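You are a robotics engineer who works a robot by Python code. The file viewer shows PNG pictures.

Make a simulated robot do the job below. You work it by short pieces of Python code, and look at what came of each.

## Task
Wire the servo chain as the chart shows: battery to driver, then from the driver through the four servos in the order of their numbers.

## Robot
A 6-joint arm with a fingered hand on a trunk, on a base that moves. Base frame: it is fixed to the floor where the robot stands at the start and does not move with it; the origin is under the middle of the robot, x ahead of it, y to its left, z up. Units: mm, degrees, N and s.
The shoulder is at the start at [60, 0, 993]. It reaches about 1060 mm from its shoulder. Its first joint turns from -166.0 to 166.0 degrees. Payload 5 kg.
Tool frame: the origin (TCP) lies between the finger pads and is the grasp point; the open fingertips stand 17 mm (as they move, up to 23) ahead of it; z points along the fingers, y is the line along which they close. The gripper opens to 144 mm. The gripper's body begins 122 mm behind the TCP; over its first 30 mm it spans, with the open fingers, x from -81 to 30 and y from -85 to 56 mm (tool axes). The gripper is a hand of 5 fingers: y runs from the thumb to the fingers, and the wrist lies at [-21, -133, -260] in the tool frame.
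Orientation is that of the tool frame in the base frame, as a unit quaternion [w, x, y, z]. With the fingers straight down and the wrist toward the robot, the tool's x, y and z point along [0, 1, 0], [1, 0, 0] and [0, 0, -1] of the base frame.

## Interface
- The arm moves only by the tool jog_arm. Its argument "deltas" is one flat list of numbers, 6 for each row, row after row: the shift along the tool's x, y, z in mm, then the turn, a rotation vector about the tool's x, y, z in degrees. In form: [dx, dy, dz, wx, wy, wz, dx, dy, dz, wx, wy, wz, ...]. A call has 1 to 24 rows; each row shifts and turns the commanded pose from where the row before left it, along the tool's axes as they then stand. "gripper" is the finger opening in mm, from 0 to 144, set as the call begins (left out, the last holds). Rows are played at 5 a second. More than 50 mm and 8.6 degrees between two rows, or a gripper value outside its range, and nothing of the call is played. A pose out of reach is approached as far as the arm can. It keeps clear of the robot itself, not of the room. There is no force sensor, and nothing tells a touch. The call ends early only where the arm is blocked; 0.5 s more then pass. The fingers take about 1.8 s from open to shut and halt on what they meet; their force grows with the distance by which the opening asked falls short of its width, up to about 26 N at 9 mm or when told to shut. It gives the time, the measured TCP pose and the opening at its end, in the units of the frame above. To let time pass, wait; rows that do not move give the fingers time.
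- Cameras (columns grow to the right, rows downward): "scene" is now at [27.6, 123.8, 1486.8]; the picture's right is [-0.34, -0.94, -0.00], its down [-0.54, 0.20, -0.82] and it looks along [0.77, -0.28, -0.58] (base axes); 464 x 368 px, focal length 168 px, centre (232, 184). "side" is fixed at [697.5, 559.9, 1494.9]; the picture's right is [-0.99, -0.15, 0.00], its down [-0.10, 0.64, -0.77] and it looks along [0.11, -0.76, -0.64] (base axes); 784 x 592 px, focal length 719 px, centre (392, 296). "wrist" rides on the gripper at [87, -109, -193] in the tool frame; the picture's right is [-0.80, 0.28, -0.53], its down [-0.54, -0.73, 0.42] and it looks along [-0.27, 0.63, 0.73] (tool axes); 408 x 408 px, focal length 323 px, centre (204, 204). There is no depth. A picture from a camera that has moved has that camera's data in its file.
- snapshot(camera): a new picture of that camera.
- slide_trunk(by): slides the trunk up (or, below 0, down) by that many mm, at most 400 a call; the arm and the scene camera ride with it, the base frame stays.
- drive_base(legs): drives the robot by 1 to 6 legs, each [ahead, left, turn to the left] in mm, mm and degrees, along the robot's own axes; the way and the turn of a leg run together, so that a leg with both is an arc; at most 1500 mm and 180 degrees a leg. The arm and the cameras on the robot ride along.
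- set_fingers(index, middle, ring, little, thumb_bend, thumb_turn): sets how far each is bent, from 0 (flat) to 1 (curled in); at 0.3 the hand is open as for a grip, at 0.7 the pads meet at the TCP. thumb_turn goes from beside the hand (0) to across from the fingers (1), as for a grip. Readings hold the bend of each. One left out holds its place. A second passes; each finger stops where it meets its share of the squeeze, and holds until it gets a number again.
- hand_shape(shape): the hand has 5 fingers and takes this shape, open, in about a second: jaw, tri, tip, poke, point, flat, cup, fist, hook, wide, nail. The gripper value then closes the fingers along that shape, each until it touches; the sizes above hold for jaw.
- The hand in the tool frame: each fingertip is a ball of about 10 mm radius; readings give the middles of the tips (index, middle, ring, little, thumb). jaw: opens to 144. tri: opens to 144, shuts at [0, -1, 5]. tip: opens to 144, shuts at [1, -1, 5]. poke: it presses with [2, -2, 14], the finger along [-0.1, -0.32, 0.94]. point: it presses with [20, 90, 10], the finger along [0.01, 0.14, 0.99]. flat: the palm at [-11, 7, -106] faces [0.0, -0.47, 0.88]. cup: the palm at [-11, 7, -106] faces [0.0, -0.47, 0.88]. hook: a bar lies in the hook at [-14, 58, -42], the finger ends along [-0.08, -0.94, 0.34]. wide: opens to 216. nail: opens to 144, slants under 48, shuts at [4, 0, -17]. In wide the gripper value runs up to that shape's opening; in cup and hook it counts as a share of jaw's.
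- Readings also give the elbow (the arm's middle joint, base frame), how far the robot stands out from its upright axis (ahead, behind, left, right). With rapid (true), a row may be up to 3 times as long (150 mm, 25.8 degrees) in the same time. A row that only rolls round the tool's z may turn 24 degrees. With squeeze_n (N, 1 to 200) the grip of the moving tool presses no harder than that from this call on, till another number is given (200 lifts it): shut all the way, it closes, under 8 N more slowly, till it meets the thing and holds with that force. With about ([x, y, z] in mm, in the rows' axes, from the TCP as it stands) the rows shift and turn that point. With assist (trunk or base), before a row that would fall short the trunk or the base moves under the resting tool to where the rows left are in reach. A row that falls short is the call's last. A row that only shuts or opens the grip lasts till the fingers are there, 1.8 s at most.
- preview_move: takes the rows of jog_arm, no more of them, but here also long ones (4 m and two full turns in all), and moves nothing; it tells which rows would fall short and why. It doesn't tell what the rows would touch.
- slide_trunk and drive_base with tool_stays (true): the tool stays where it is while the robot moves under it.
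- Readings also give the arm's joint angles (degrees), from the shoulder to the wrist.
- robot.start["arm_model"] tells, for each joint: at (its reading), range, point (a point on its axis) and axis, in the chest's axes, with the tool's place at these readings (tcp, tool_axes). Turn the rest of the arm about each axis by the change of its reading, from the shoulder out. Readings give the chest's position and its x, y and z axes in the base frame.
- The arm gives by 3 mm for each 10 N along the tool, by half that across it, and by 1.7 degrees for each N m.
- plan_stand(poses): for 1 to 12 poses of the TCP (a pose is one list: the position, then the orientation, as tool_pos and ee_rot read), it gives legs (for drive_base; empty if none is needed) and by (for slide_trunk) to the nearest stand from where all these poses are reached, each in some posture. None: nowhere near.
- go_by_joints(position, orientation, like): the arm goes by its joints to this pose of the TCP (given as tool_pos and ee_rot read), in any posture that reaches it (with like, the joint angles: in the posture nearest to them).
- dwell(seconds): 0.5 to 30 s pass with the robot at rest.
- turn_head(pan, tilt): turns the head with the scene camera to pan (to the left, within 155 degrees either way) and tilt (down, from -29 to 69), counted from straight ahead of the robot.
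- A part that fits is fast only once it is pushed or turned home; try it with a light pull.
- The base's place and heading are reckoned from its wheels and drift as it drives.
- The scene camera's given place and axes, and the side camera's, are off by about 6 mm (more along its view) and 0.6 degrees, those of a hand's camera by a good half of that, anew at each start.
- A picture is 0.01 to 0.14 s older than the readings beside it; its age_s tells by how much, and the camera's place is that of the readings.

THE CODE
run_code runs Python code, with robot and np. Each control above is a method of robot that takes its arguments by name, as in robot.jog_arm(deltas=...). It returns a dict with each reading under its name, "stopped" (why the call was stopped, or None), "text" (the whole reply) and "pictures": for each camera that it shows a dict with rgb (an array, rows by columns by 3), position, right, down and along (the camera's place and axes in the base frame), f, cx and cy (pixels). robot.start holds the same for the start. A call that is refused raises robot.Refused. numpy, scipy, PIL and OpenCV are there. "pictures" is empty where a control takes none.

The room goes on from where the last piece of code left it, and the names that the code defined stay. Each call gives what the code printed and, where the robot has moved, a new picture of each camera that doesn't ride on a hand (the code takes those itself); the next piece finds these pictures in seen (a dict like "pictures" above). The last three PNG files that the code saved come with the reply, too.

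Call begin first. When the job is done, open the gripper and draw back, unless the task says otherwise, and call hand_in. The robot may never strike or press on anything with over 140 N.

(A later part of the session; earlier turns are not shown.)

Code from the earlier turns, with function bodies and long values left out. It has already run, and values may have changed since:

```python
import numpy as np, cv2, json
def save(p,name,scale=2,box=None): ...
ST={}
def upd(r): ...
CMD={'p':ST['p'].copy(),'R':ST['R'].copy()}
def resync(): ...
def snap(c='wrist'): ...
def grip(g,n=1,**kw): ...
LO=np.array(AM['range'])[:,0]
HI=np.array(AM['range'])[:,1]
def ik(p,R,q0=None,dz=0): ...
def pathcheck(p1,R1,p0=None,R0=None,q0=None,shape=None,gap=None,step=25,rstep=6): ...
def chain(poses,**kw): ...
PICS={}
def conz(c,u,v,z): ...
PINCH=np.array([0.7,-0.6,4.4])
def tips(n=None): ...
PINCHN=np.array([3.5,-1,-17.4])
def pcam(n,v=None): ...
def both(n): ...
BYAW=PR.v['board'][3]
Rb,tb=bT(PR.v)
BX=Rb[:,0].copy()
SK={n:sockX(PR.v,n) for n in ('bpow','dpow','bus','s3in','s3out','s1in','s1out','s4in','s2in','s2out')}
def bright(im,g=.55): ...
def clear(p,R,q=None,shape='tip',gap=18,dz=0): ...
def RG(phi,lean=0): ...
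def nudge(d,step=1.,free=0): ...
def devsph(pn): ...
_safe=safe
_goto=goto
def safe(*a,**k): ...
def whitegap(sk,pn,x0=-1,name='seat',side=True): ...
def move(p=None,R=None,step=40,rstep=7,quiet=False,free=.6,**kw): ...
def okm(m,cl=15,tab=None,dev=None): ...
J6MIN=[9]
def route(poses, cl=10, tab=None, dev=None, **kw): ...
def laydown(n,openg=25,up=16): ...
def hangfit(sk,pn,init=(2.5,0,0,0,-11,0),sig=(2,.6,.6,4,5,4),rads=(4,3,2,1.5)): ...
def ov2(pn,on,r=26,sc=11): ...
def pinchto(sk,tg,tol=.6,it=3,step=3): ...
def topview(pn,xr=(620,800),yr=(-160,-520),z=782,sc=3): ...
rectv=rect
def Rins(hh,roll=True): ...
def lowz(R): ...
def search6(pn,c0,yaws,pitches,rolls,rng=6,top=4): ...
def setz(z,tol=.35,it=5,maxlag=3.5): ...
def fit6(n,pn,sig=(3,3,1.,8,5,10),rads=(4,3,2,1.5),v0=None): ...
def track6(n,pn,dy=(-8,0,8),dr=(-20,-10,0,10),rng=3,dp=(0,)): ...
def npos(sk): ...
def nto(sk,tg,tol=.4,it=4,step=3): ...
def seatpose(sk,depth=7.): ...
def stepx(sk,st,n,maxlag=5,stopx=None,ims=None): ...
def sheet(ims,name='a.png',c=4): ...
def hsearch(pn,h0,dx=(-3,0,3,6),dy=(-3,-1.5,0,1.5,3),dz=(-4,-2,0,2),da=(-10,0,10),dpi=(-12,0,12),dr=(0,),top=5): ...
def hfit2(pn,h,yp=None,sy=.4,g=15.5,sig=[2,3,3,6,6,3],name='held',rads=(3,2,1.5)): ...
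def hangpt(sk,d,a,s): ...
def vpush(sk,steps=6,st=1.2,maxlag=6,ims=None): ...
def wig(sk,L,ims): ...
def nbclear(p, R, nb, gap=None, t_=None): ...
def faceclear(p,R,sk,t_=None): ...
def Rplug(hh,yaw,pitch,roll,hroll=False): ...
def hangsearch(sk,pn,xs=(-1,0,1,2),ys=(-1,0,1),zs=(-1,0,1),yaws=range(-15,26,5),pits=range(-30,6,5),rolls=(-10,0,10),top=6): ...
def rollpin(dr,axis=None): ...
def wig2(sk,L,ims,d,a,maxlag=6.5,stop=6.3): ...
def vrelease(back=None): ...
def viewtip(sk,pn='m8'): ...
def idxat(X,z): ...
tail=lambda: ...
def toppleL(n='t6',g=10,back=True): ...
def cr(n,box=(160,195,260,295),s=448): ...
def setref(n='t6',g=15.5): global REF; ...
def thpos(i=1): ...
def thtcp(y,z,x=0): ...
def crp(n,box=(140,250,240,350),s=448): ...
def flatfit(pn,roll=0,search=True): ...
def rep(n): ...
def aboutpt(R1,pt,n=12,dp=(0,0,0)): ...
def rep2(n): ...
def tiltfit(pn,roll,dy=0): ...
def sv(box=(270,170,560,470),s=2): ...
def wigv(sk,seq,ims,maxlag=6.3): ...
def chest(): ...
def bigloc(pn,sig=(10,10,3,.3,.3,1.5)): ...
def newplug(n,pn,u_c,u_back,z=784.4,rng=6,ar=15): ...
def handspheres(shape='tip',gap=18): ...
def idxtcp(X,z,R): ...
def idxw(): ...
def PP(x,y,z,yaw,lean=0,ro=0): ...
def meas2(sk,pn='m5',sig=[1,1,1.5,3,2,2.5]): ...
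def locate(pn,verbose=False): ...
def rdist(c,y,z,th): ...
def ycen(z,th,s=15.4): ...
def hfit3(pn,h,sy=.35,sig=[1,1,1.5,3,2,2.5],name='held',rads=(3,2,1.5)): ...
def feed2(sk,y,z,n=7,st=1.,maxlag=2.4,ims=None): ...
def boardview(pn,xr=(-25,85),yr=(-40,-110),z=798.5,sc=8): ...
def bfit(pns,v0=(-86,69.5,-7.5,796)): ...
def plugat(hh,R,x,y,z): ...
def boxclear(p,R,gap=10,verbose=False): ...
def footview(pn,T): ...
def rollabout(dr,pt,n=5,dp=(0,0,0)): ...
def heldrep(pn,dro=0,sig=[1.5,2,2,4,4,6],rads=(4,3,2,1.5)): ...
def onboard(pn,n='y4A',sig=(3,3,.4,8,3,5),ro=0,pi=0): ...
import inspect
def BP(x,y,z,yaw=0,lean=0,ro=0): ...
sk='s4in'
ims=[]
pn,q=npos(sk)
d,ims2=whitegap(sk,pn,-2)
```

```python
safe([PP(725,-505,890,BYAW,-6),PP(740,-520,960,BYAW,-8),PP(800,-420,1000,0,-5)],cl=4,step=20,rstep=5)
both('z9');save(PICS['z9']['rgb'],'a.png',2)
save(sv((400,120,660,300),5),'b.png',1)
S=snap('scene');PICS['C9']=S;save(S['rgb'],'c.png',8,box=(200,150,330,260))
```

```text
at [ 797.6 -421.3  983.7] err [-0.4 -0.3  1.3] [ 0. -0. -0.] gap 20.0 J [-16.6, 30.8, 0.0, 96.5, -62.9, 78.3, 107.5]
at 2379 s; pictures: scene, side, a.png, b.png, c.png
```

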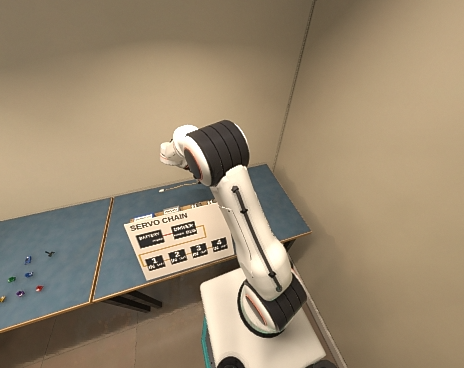

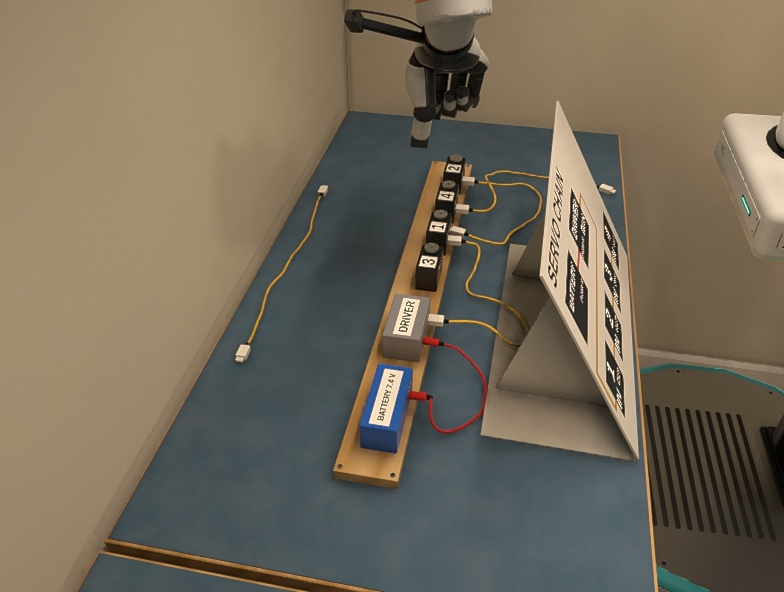

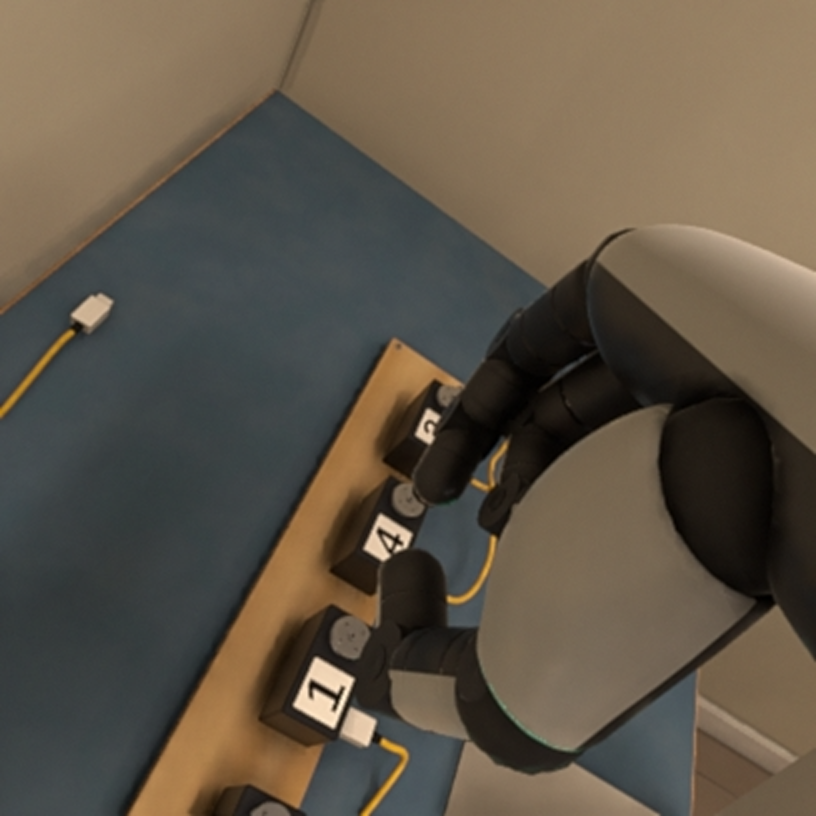

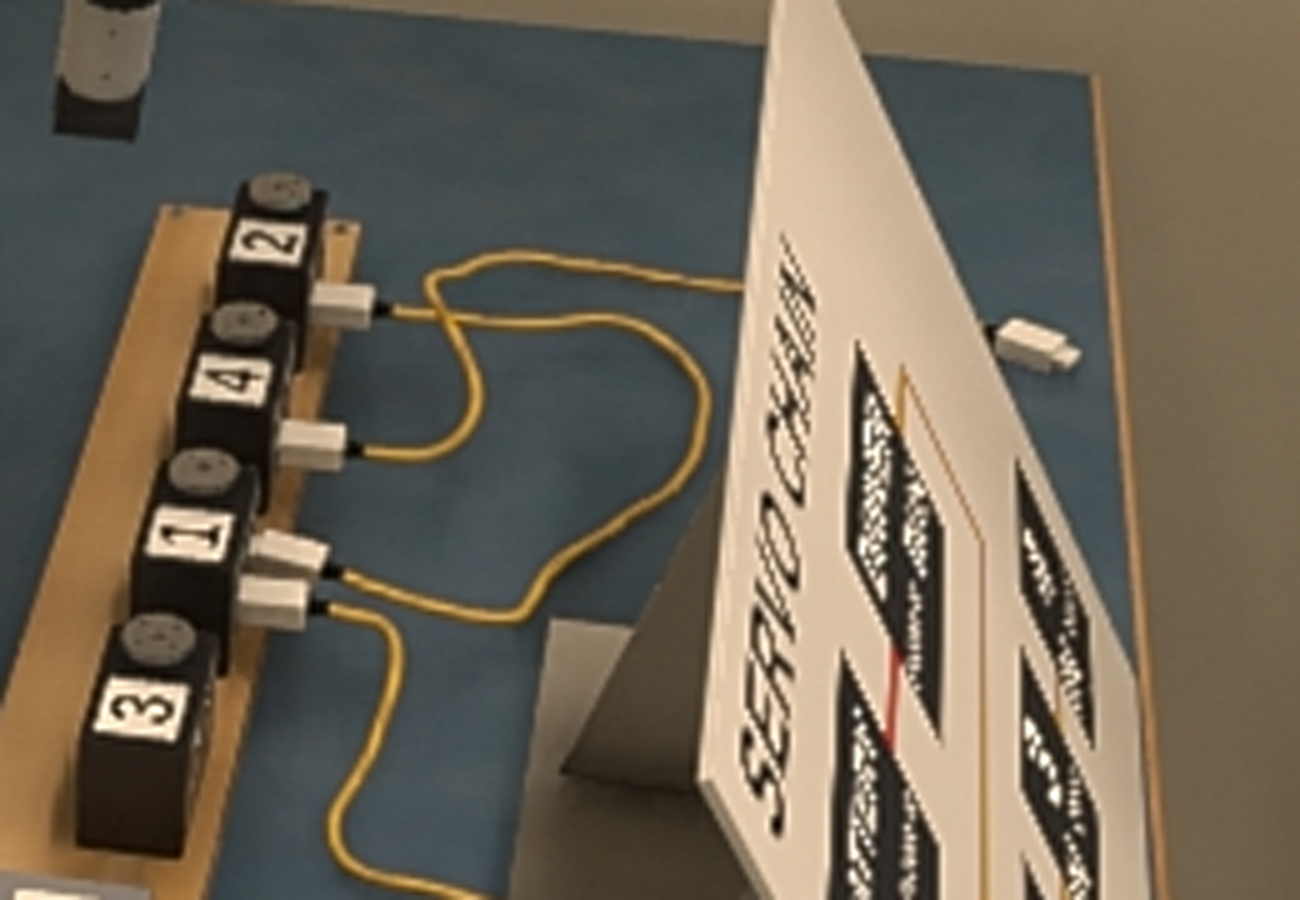

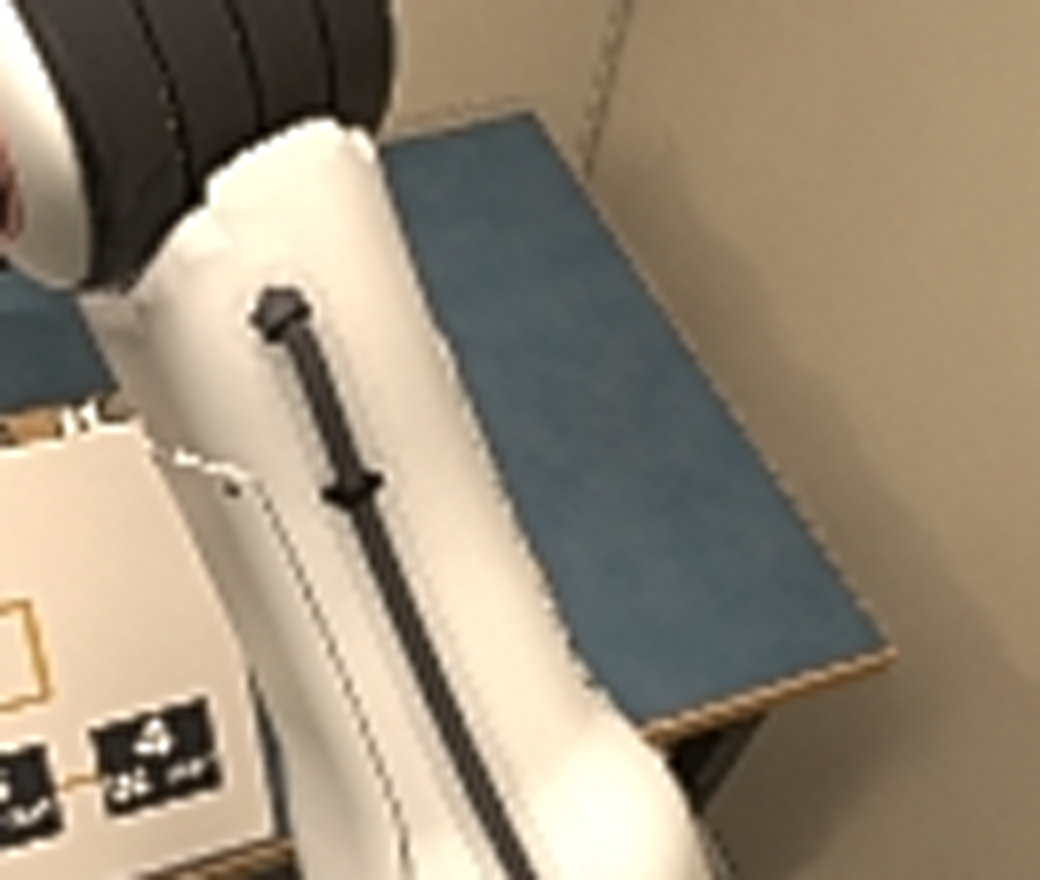

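```python
s1=SK['s1out']
W=[PP(*(s1+[-10,0,110]),BYAW,-10),PP(*(s1+Rb@[-42,0,45]),BYAW,-6)]
safe(W,cl=4,step=15,rstep=4)
both('z10');locate('z10')
save(bright(PICS['z10']['rgb'],.7),'a.png',6,box=(100,220,260,380))
```

```text
at [ 702.  -425.2  844.4] err [ 0.8  1.  -0.3] [ 0.1 -0.1 -0.1] gap 20.0 J [-19.3, 36.0, 0.0, 114.3, -64.4, 60.8, 136.1]
at 2382 s; pictures: scene, side, a.png
```

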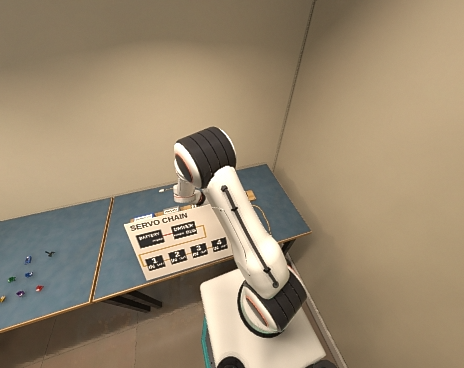

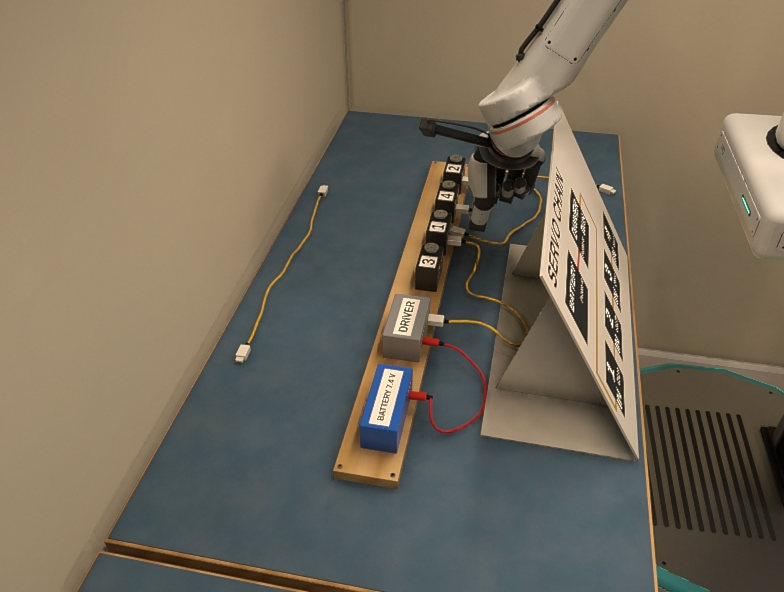

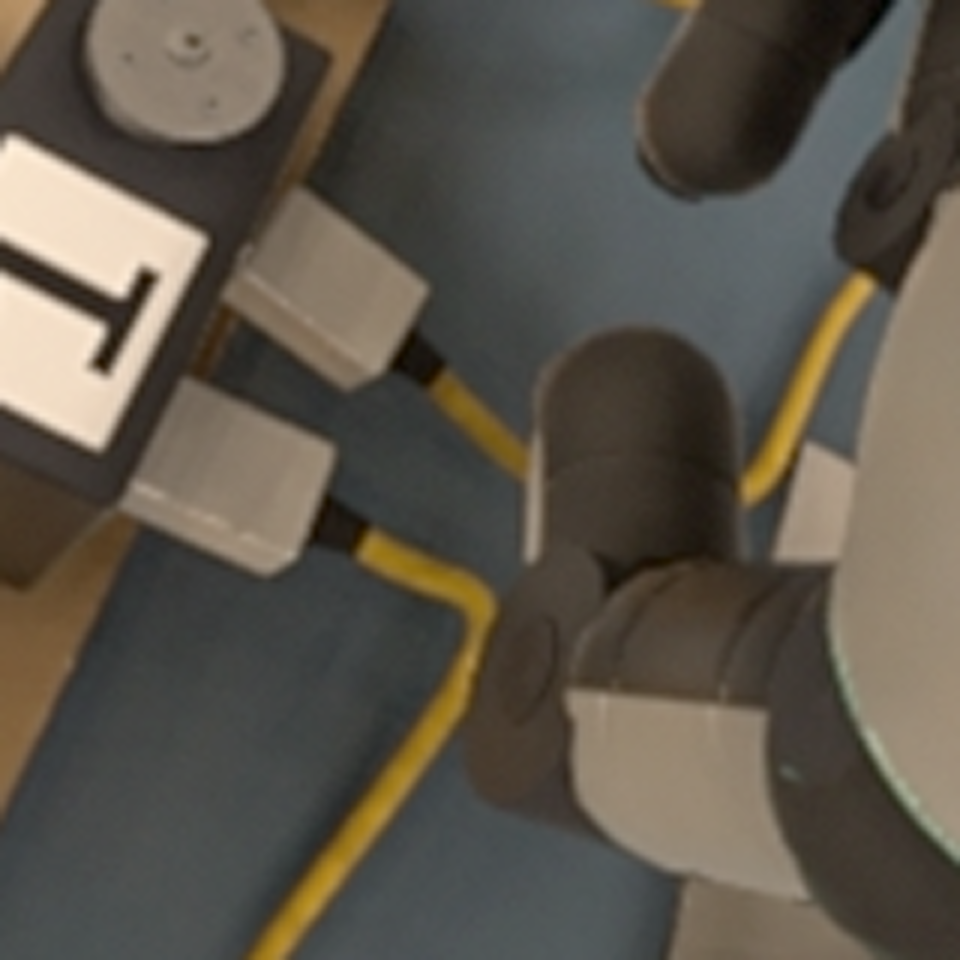

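```python
devsph('z10')
L=hangsearch('s1out','z10',xs=(2,3.5,5,6.5),yaws=range(-25,6,5),pits=range(-25,6,5),top=3);print(np.round(L,1))
d,a=hangfit('s1out','z10',L[0][1:]);i1=ov2('z10',['seat'],30,10)
d2,a2=hangfit('s1in','z10',(6.7,0,0,0,0,0));i2=ov2('z10',['seat'],30,10)
sheet([i1,i2],'a.png',2)
```

```text
[[598.   5.   0.   0. -10.   0. -10.]
 [597.   5.   0.  -1.  -5.  -5. -10.]
 [597.   5.  -1.   0. -10.  -5.   0.]]
  s1out z10 tip [4.8, 0.1, 0.5] ang [-8.6, -3.4, -2.5] +- [0.2, 0.3, 0.5, 1.6, 3.2, 1.0]
  s1in z10 tip [7.1, 0.0, 0.1] ang [2.1, -2.7, 5.4] +- [0.2, 0.2, 0.6, 1.1, 3.0, 1.0]
at 2382 s; pictures: a.png
```

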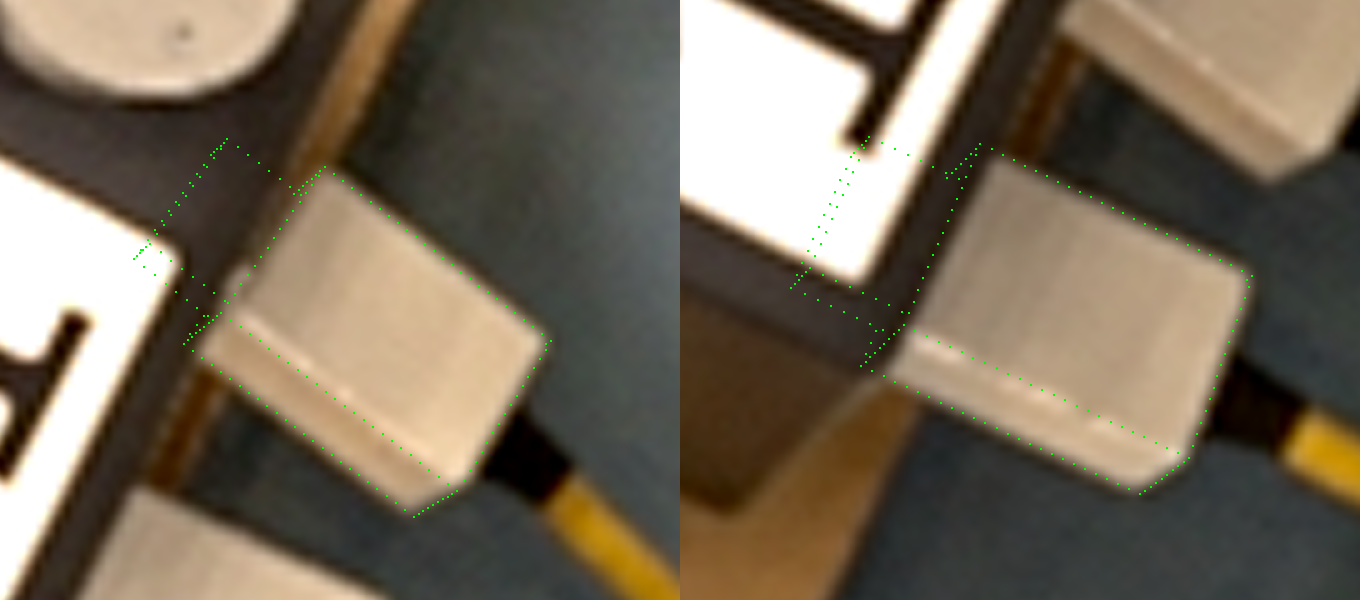

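```python
sk='s1out'
safe([PP(*(s1+Rb@[-24,0,80]),BYAW,-6)],cl=4,step=15,rstep=4)
upd(robot.hand_shape(shape='tip'));grip(9,n=6,squeeze_n=8);resync()
print(PINCH,PINCHN,tips(),ST['r']['finger_gap'])
R=RG(BYAW,0);g=s1+Rb@[-34,1.5,0]
safe([(g+[4,0,50]-RG(BYAW,-3)@PINCH,RG(BYAW,-3)),(g+[0,0,18]-R@PINCH,R)],cl=3,step=10,rstep=3)
n,q=pinchto(sk,(-34,1.5,16))
print(clear(CMD['p']-[0,0,16],CMD['R'],np.array(ST['r']['joint_angles']) if 'joint_angles' in ST['r'] else None,'tip',9))
devsph(n);d,a=hangfit(sk,n,np.r_[d,a]);save(ov2(n,['seat'],40,8),'a.png',1)
```

```text
at [ 718.6 -426.9  880.3] err [-0.7  0.3  0.6] [ 0.2 -0.1 -0.1] gap 20.0 J [-18.4, 32.9, 0.0, 112.0, -63.3, 64.8, 129.6]
[ 0.7 -0.6  4.4] [  3.5  -1.  -17.4] [[  1.2  14.7   6.2]
 [ -0.6 -15.4   3.7]] 10.2
at [ 709.6 -425.7  840.1] err [-0.6 -0.8  0.4] [-0.1  0.6  0.2] gap 10.2 J [-18.0, 39.5, 0.0, 107.5, -60.3, 66.4, 123.8]
 pinch [-33.9   2.1  16.5]
{'chart': 32, 'dev': 20, 'table': 27, 'wall': 210, 'rwall': 395}
  s1out k447 tip [5.0, 0.2, 0.7] ang [-8.4, -4.9, -2.5] +- [0.4, 0.3, 0.5, 1.8, 3.5, 1.4]
at 2391 s; pictures: scene, side, a.png
```

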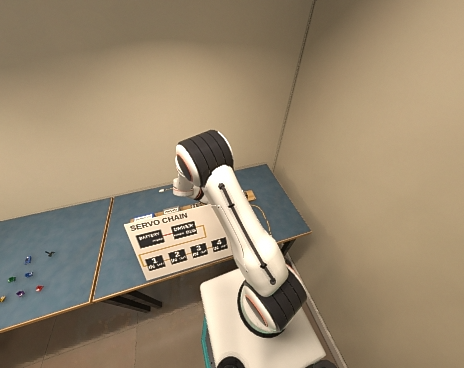

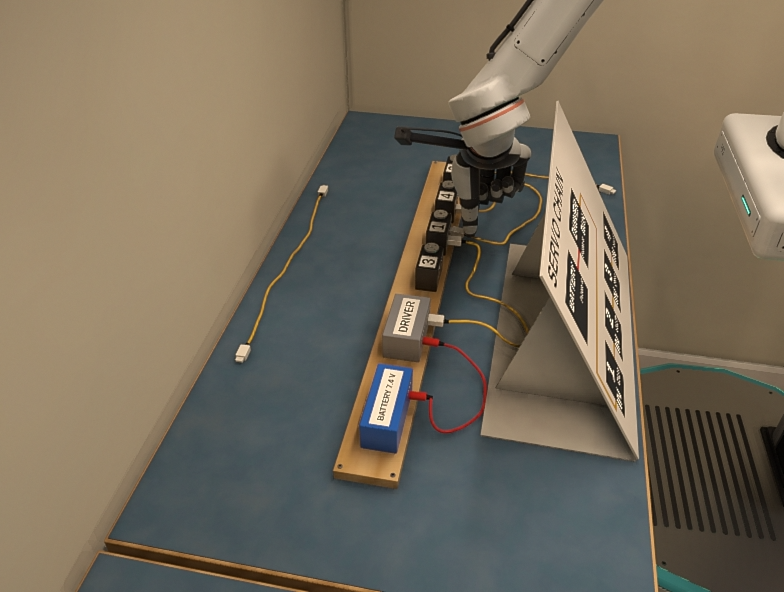

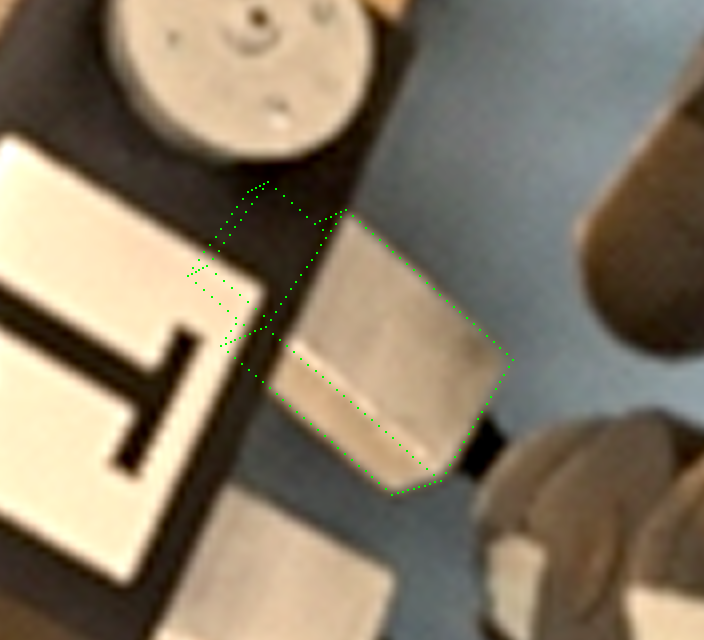

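```python
n,q=pinchto(sk,(-33.8,2.,6));n,q=pinchto(sk,(-33.5,2.2,-1.2))
devsph(n);d,a=hangfit(sk,n,np.r_[d,a]);ims=[ov2(n,['seat'],30,7)]
grip(0,n=4,squeeze_n=14);print(ST['r']['finger_gap'])
n,q,d,a=wig2(sk,[[0,0,0],[.5,-1.2,.7],[.7,-1,.6],[1.2,0,0],[1.2,0,0],[1.2,0,0],[1.2,0,0]],ims,d,a,maxlag=6,stop=6.8)
sheet(ims,'a.png',4)
```

```text
pinch [-33.8   1.8   6.3]
 pinch [-33.1   1.9  -1.6]
  s1out k451 tip [5.3, 0.7, 0.8] ang [-4.4, -5.6, 0.1] +- [0.4, 0.3, 0.5, 1.7, 3.0, 1.5]
0.1
[0, 0, 0] pinch [-33.7   1.7  -1.9] lag [-1.1  0.1  0.2]  s1out k452 tip [5.7, 0.7, 0.7] ang [0.7, -4.4, -0.5] +- [0.5, 0.5, 0.8, 1.8, 3.2, 1.9]
[0.5, -1.2, 0.7] pinch [-33.2   1.4  -1.3] lag [-1.3  0.8 -0.1]  s1out k453 tip [5.5, 0.8, 0.5] ang [1.6, -4.8, -1.0] +- [0.6, 0.5, 0.8, 1.8, 3.2, 2.0]
[0.7, -1, 0.6] pinch [-33.1  -0.1  -0.3] lag [-0.7 -1.2 -0.8]  s1out k454 tip [5.4, 0.6, 0.3] ang [2.8, -3.2, -1.1] +- [0.5, 0.5, 0.8, 1.7, 3.1, 1.6]
[1.2, 0, 0] pinch [-33.   -0.3  -0.5] lag [-1.6 -1.2 -0.9]  s1out k455 tip [5.6, 0.5, 0.2] ang [3.1, -3.0, -1.3] +- [0.5, 0.5, 0.8, 1.7, 3.2, 1.6]
[1.2, 0, 0] pinch [-32.7  -0.4  -0.7] lag [-2.8  0.5 -1.3]  s1out k456 tip [5.6, 0.5, 0.2] ang [3.0, -3.0, -0.9] +- [0.5, 0.5, 0.8, 1.8, 3.3, 1.8]
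[1.2, 0, 0] pinch [-31.9  -0.4  -1.3] lag [-3.1 -0.6 -0.9]  s1out k457 tip [5.9, 0.3, 0.2] ang [2.4, -3.2, 6.4] +- [0.6, 0.5, 0.8, 1.7, 3.2, 1.5]
[1.2, 0, 0] pinch [-30.9  -0.9  -0.9] lag [-3.4 -1.1 -1.2]  s1out k458 tip [6.4, 0.3, 0.2] ang [3.4, -2.9, 7.2] +- [0.6, 0.5, 0.8, 1.8, 3.2, 1.4]
at 2399 s; pictures: scene, side, a.png
```

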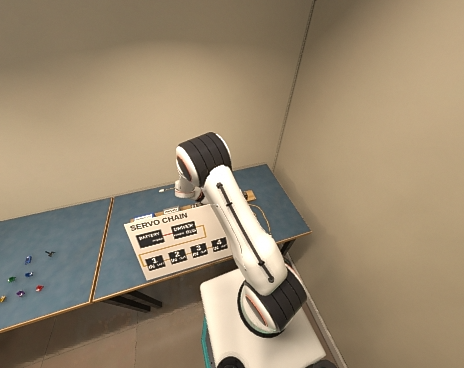

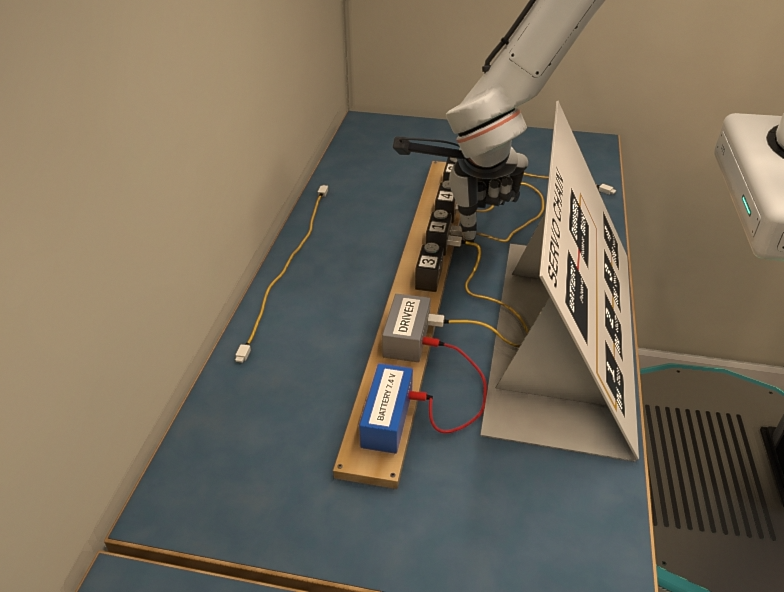

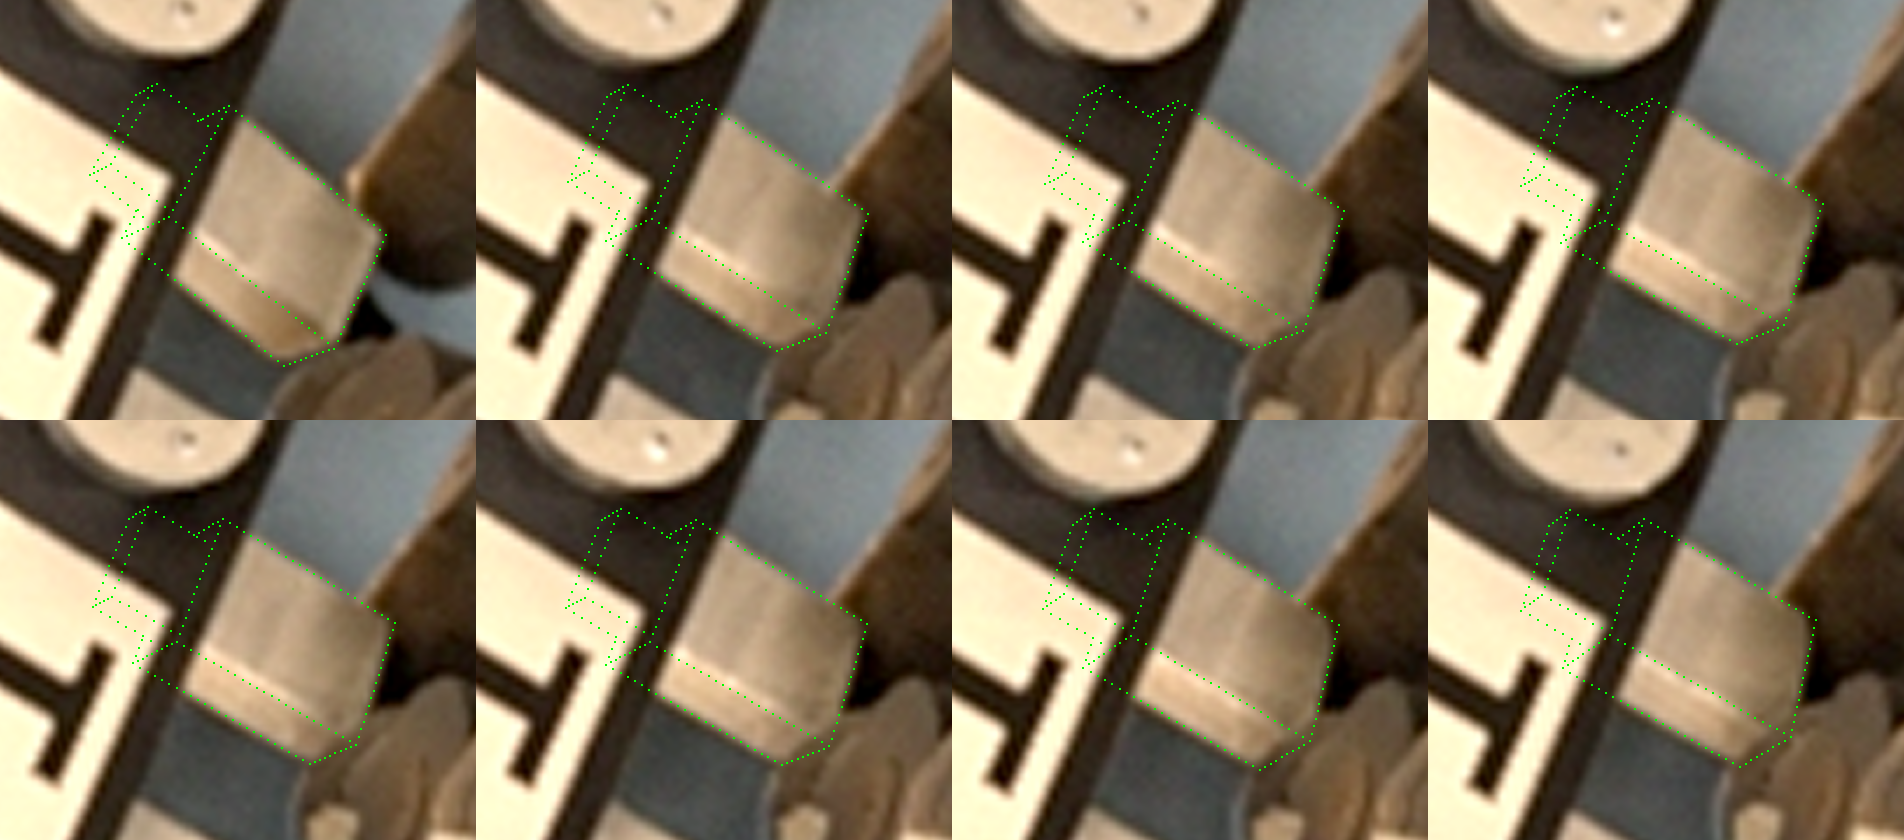

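```python
ims=[]
n,q,d,a=wig2(sk,[[.8,1.2,.5],[1,.8,.4],[1,0,0],[1,0,0]],ims,d,a,maxlag=6.5,stop=7.3)
sheet(ims,'a.png',4)
```

```text
[0.8, 1.2, 0.5] pinch [-30.2  -0.2  -0.3] lag [-4.1 -1.5 -0.6]  s1out k459 tip [6.9, 0.5, -0.0] ang [3.5, -2.6, 7.1] +- [0.6, 0.5, 0.8, 1.8, 3.2, 1.6]
[1, 0.8, 0.4] pinch [-29.9   0.5   0.1] lag [-4.8 -2.  -0.3]  s1out k460 tip [7.2, 0.3, -0.1] ang [2.2, -1.7, 7.5] +- [0.5, 0.6, 0.9, 1.9, 3.3, 1.7]
[1, 0, 0] pinch [-29.6   0.8  -0.5] lag [-6.6 -1.7 -1.7]  s1out k461 tip [7.4, 0.4, -0.1] ang [1.4, -2.0, 7.2] +- [0.6, 0.6, 0.9, 1.9, 3.3, 1.9]
at 2401 s; pictures: scene, side, a.png
```

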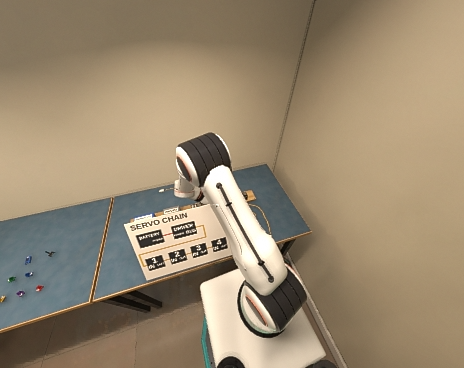

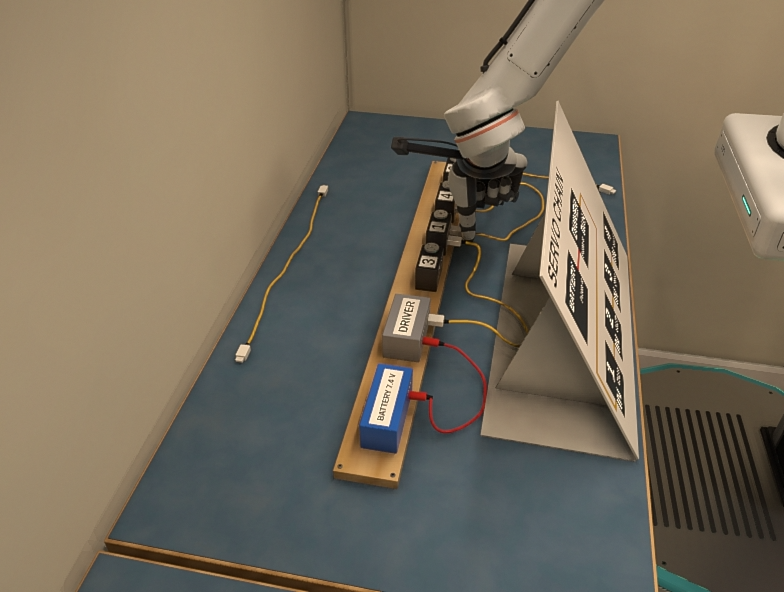

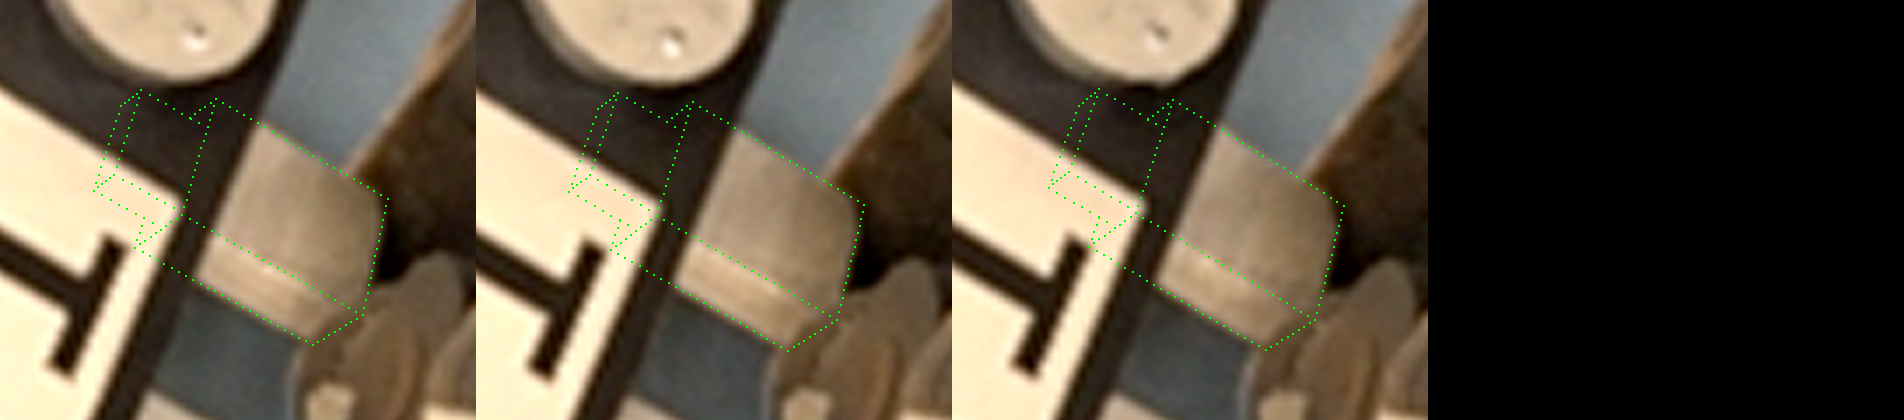

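```python
def vrel(g=8):
    lag=Rb.T@(ST['p']-CMD['p']);nudge([min(lag[0],0)+.3,0,0],1.5);grip(g,n=2);nudge([-1.5,0,0],1)
    move(CMD['p']-CMD['R'][:,2]*22-BX*3,step=5,quiet=True,free=.5)
vrel();viewtip(sk,'z11');devsph('z11')
d,a=hangfit('s1out','z11',(7,0,0,0,0,3));i1=ov2('z11',['seat'],30,10)
d2,a2=hangfit('s1in','z11',(7,0,0,0,0,3));i2=ov2('z11',['seat'],30,10)
sheet([i1,i2],'a.png',2)
```

```text
at [ 697.1 -425.4  857.6] err [-1.2  0.2 -0.2] [-0.   0.1  0.1] gap 8.4 J [-18.2, 36.4, 0.0, 109.7, -59.7, 67.9, 122.0]
  s1out z11 tip [6.9, 0.2, 0.3] ang [0.4, -2.3, -1.1] +- [0.3, 0.3, 0.5, 1.6, 3.3, 1.4]
  s1in z11 tip [6.9, -0.1, 0.1] ang [0.2, -2.2, 5.7] +- [0.3, 0.3, 0.6, 1.2, 3.1, 1.0]
at 2407 s; pictures: scene, side, a.png
```

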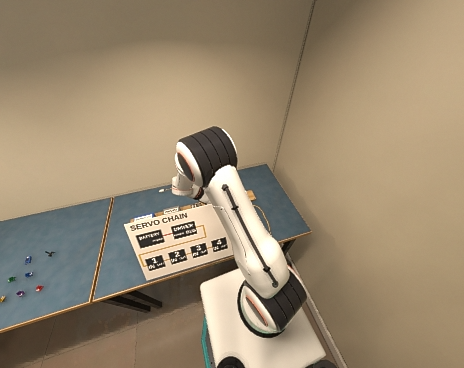

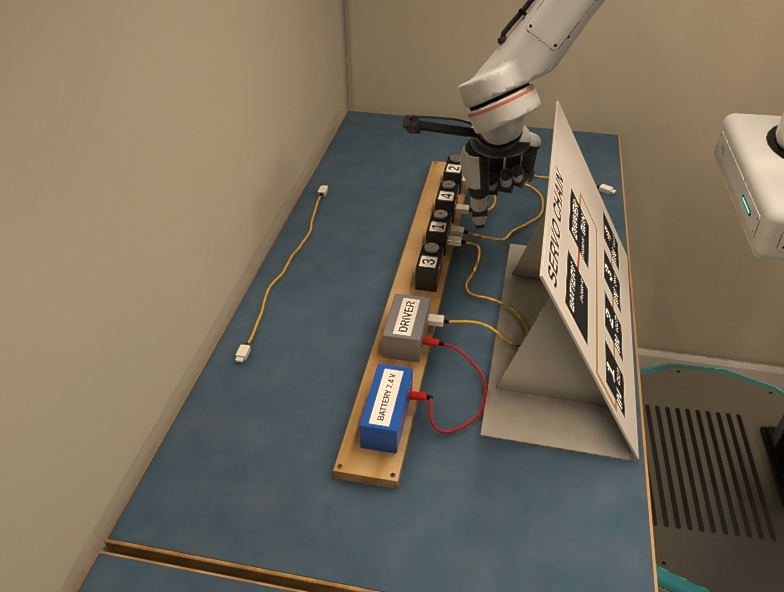

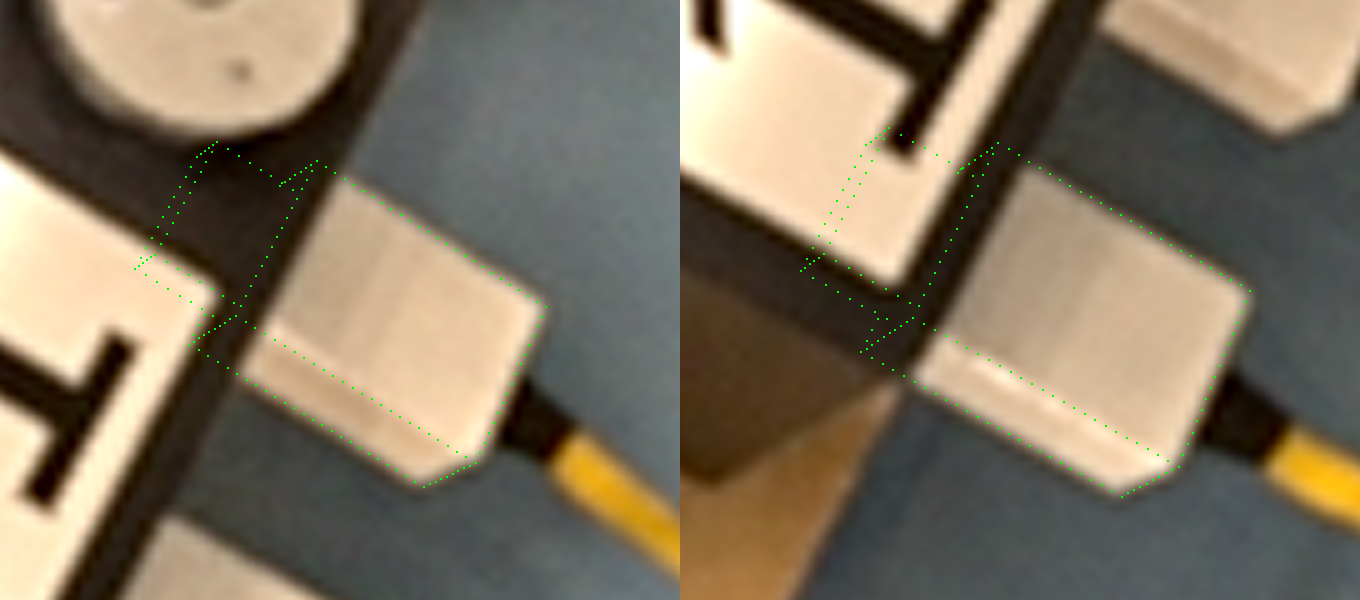

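```python
safe([(s1+Rb@[-24,0,85]-RG(BYAW,-6)@PINCH,RG(BYAW,-6))],cl=4,step=15,rstep=4)
upd(robot.hand_shape(shape='nail'));grip(25,n=6,squeeze_n=6);resync()
both('z12');c=pcam('Sz12')
X=conz(c,606.5,188.3,786);Y=conz(c,598,185.8,784.4);print(X,Y,np.degrees(np.arctan2(*(X-Y)[1::-1])))
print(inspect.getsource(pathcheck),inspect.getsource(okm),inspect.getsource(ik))
print(ST['r'].keys())
save(PICS['Sz12']['rgb'],'a.png',12,box=(580,170,630,210))
```

```text
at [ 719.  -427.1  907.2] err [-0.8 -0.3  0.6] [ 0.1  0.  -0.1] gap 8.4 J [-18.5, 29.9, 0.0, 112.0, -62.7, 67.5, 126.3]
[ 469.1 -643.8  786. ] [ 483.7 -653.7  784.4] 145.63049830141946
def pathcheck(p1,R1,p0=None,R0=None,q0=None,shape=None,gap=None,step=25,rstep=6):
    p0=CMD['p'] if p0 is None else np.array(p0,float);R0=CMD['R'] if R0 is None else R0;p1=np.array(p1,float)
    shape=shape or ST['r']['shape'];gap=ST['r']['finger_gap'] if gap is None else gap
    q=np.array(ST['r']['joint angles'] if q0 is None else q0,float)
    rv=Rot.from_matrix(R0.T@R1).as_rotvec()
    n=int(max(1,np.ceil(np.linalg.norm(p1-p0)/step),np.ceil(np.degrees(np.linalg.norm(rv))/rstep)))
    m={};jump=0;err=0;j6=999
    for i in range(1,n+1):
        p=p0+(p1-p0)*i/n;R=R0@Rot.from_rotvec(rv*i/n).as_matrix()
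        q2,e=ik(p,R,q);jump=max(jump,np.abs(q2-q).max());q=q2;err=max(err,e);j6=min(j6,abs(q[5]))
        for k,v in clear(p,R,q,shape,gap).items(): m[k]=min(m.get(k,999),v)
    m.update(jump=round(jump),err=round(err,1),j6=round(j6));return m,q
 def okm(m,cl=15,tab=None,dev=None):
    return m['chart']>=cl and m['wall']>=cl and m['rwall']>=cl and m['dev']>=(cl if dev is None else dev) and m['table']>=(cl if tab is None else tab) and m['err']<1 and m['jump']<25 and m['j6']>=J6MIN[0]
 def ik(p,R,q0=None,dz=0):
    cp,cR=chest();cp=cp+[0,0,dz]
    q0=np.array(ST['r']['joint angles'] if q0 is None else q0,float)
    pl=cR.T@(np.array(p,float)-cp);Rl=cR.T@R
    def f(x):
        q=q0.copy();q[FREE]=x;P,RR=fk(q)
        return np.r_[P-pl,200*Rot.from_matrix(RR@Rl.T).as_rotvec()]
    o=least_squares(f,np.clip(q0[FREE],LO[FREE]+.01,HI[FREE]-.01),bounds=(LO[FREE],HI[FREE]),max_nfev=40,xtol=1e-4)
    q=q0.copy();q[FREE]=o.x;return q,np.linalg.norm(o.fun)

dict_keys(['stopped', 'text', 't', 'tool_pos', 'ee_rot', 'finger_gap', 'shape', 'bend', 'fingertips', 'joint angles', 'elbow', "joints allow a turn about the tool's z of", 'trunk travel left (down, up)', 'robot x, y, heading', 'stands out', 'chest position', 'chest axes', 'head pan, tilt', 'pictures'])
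at 2412 s; pictures: scene, side, a.png
```

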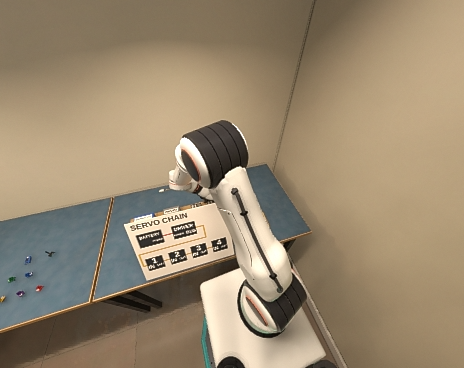

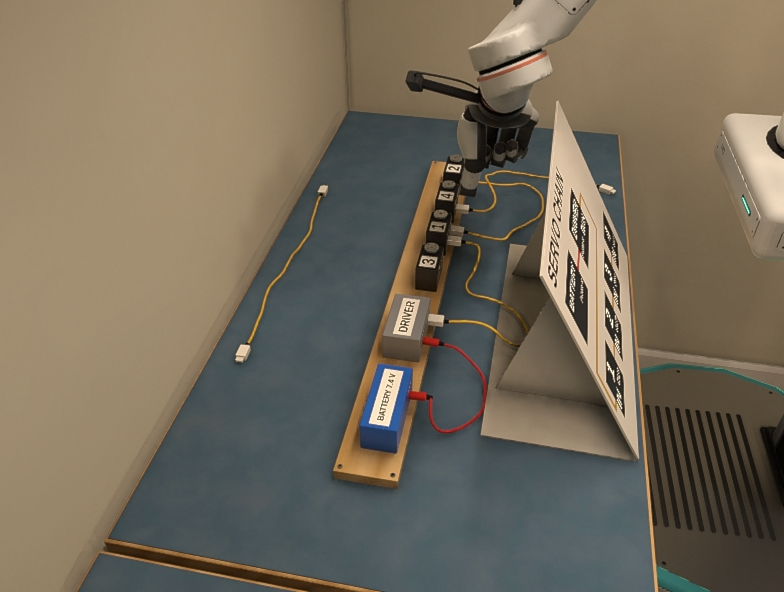

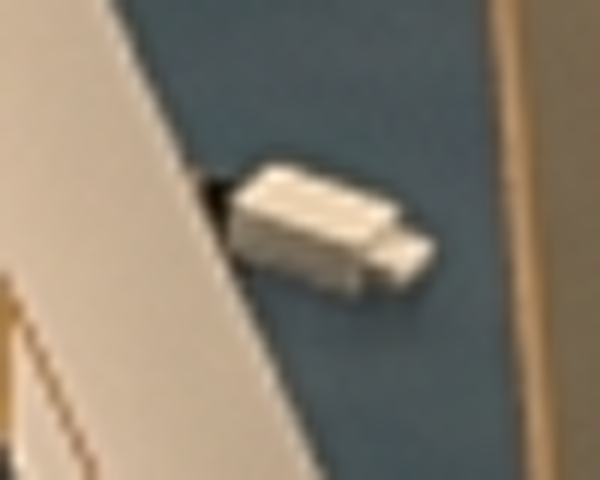

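```python
print(LO,HI,J6MIN)
for yaw in (100,125,152):
    p,R=PP(477,-648,792,yaw)
    for q0 in ([30,30,0,130,-170,20,170],[30,30,0,130,60,20,-160],[30,30,0,130,-120,-20,30],[40,30,0,130,100,-20,100]):
        q,e=ik(p,R,q0);print(yaw,np.round(q),round(e,1),clear(p,R,q,'nail',25))
W=[PP(740,-500,930,0,-6),PP(680,-620,930,25,0,3),PP(620,-650,920,55,0,8),PP(560,-650,910,85,0,9),PP(520,-650,890,115,0,5),PP(490,-650,870,140,0,0),PP(485,-655,830,152)]
for m,q in chain(W): print(m,np.round(q))
```

```text
[-164.  -84.    0.    2. -164. -164. -172.] [164. 118.   0. 147. 164. 164. 172.] [7]
100 [  31.   27.    0.  142. -164.    8.  122.] 100.3 {'chart': 167, 'dev': 183, 'table': 2, 'wall': 478, 'rwall': 124}
100 [  59.   34.    0.  140.   85.   39. -172.] 17.7 {'chart': 173, 'dev': 183, 'table': 2, 'wall': 478, 'rwall': 110}
100 [ 60.  35.   0. 143. -62. -42.  14.] 0.0 {'chart': 173, 'dev': 183, 'table': 2, 'wall': 478, 'rwall': 124}
100 [ 60.  35.   0. 143.  96.  42. 172.] 0.3 {'chart': 173, 'dev': 183, 'table': 2, 'wall': 478, 'rwall': 124}
125 [ 60.  37.   0. 134. -94. -45.  26.] 0.0 {'chart': 162, 'dev': 178, 'table': 2, 'wall': 463, 'rwall': 77}
125 [  59.   37.    0.  133.   59.   45. -172.] 7.6 {'chart': 162, 'dev': 178, 'table': 2, 'wall': 463, 'rwall': 77}
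125 [ 60.  37.   0. 134. -94. -45.  26.] 0.0 {'chart': 162, 'dev': 178, 'table': 2, 'wall': 463, 'rwall': 77}
125 [ 61.  37.   0. 137.  70.  45. 172.] 13.8 {'chart': 162, 'dev': 178, 'table': 2, 'wall': 463, 'rwall': 77}
152 [  55.   40.    0.  125. -118.  -53.   33.] 0.0 {'chart': 141, 'dev': 163, 'table': 2, 'wall': 457, 'rwall': 48}
152 [  54.   40.    0.  124.   33.   53. -172.] 6.2 {'chart': 141, 'dev': 163, 'table': 2, 'wall': 457, 'rwall': 48}
152 [  55.   40.    0.  125. -118.  -53.   33.] 0.0 {'chart': 141, 'dev': 163, 'table': 2, 'wall': 457, 'rwall': 48}
152 [ 58.  40.   0. 129.  42.  52. 172.] 22.3 {'chart': 141, 'dev': 163, 'table': 2, 'wall': 457, 'rwall': 48}
{'chart': 15, 'dev': 73, 'table': 135, 'wall': 209, 'rwall': 322, 'jump': 2, 'err': np.float64(0.0), 'j6': 61} [ -9.  28.   0. 114. -67.  61. 122.]
{'chart': 44, 'dev': 75, 'table': 138, 'wall': 223, 'rwall': 188, 'jump': 5, 'err': np.float64(0.0), 'j6': 34} [ 11.  18.   0. 129. -76.  34. 105.]
{'chart': 76, 'dev': 87, 'table': 126, 'wall': 311, 'rwall': 140, 'jump': 21, 'err': np.float64(0.0), 'j6': 4} [ 28.  13.   0. 137. -61.   4.  65.]
{'chart': 91, 'dev': 108, 'table': 116, 'wall': 347, 'rwall': 140, 'jump': 74, 'err': np.float64(0.0), 'j6': 2} [  41.   12.    0.  140.   69.   19. -110.]
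{'chart': 164, 'dev': 133, 'table': 98, 'wall': 396, 'rwall': 105, 'jump': 8, 'err': np.float64(0.0), 'j6': 23} [  51.   18.    0.  138.   55.   40. -145.]
{'chart': 148, 'dev': 167, 'table': 80, 'wall': 424, 'rwall': 57, 'jump': 4, 'err': np.float64(0.0), 'j6': 44} [  56.   26.    0.  131.   36.   56. -165.]
{'chart': 147, 'dev': 163, 'table': 40, 'wall': 446, 'rwall': 42, 'jump': 4, 'err': np.float64(0.0), 'j6': 57} [  55.   35.    0.  125.   30.   58. -171.]
at 2412 s; pictures: none, as the robot has not moved
```

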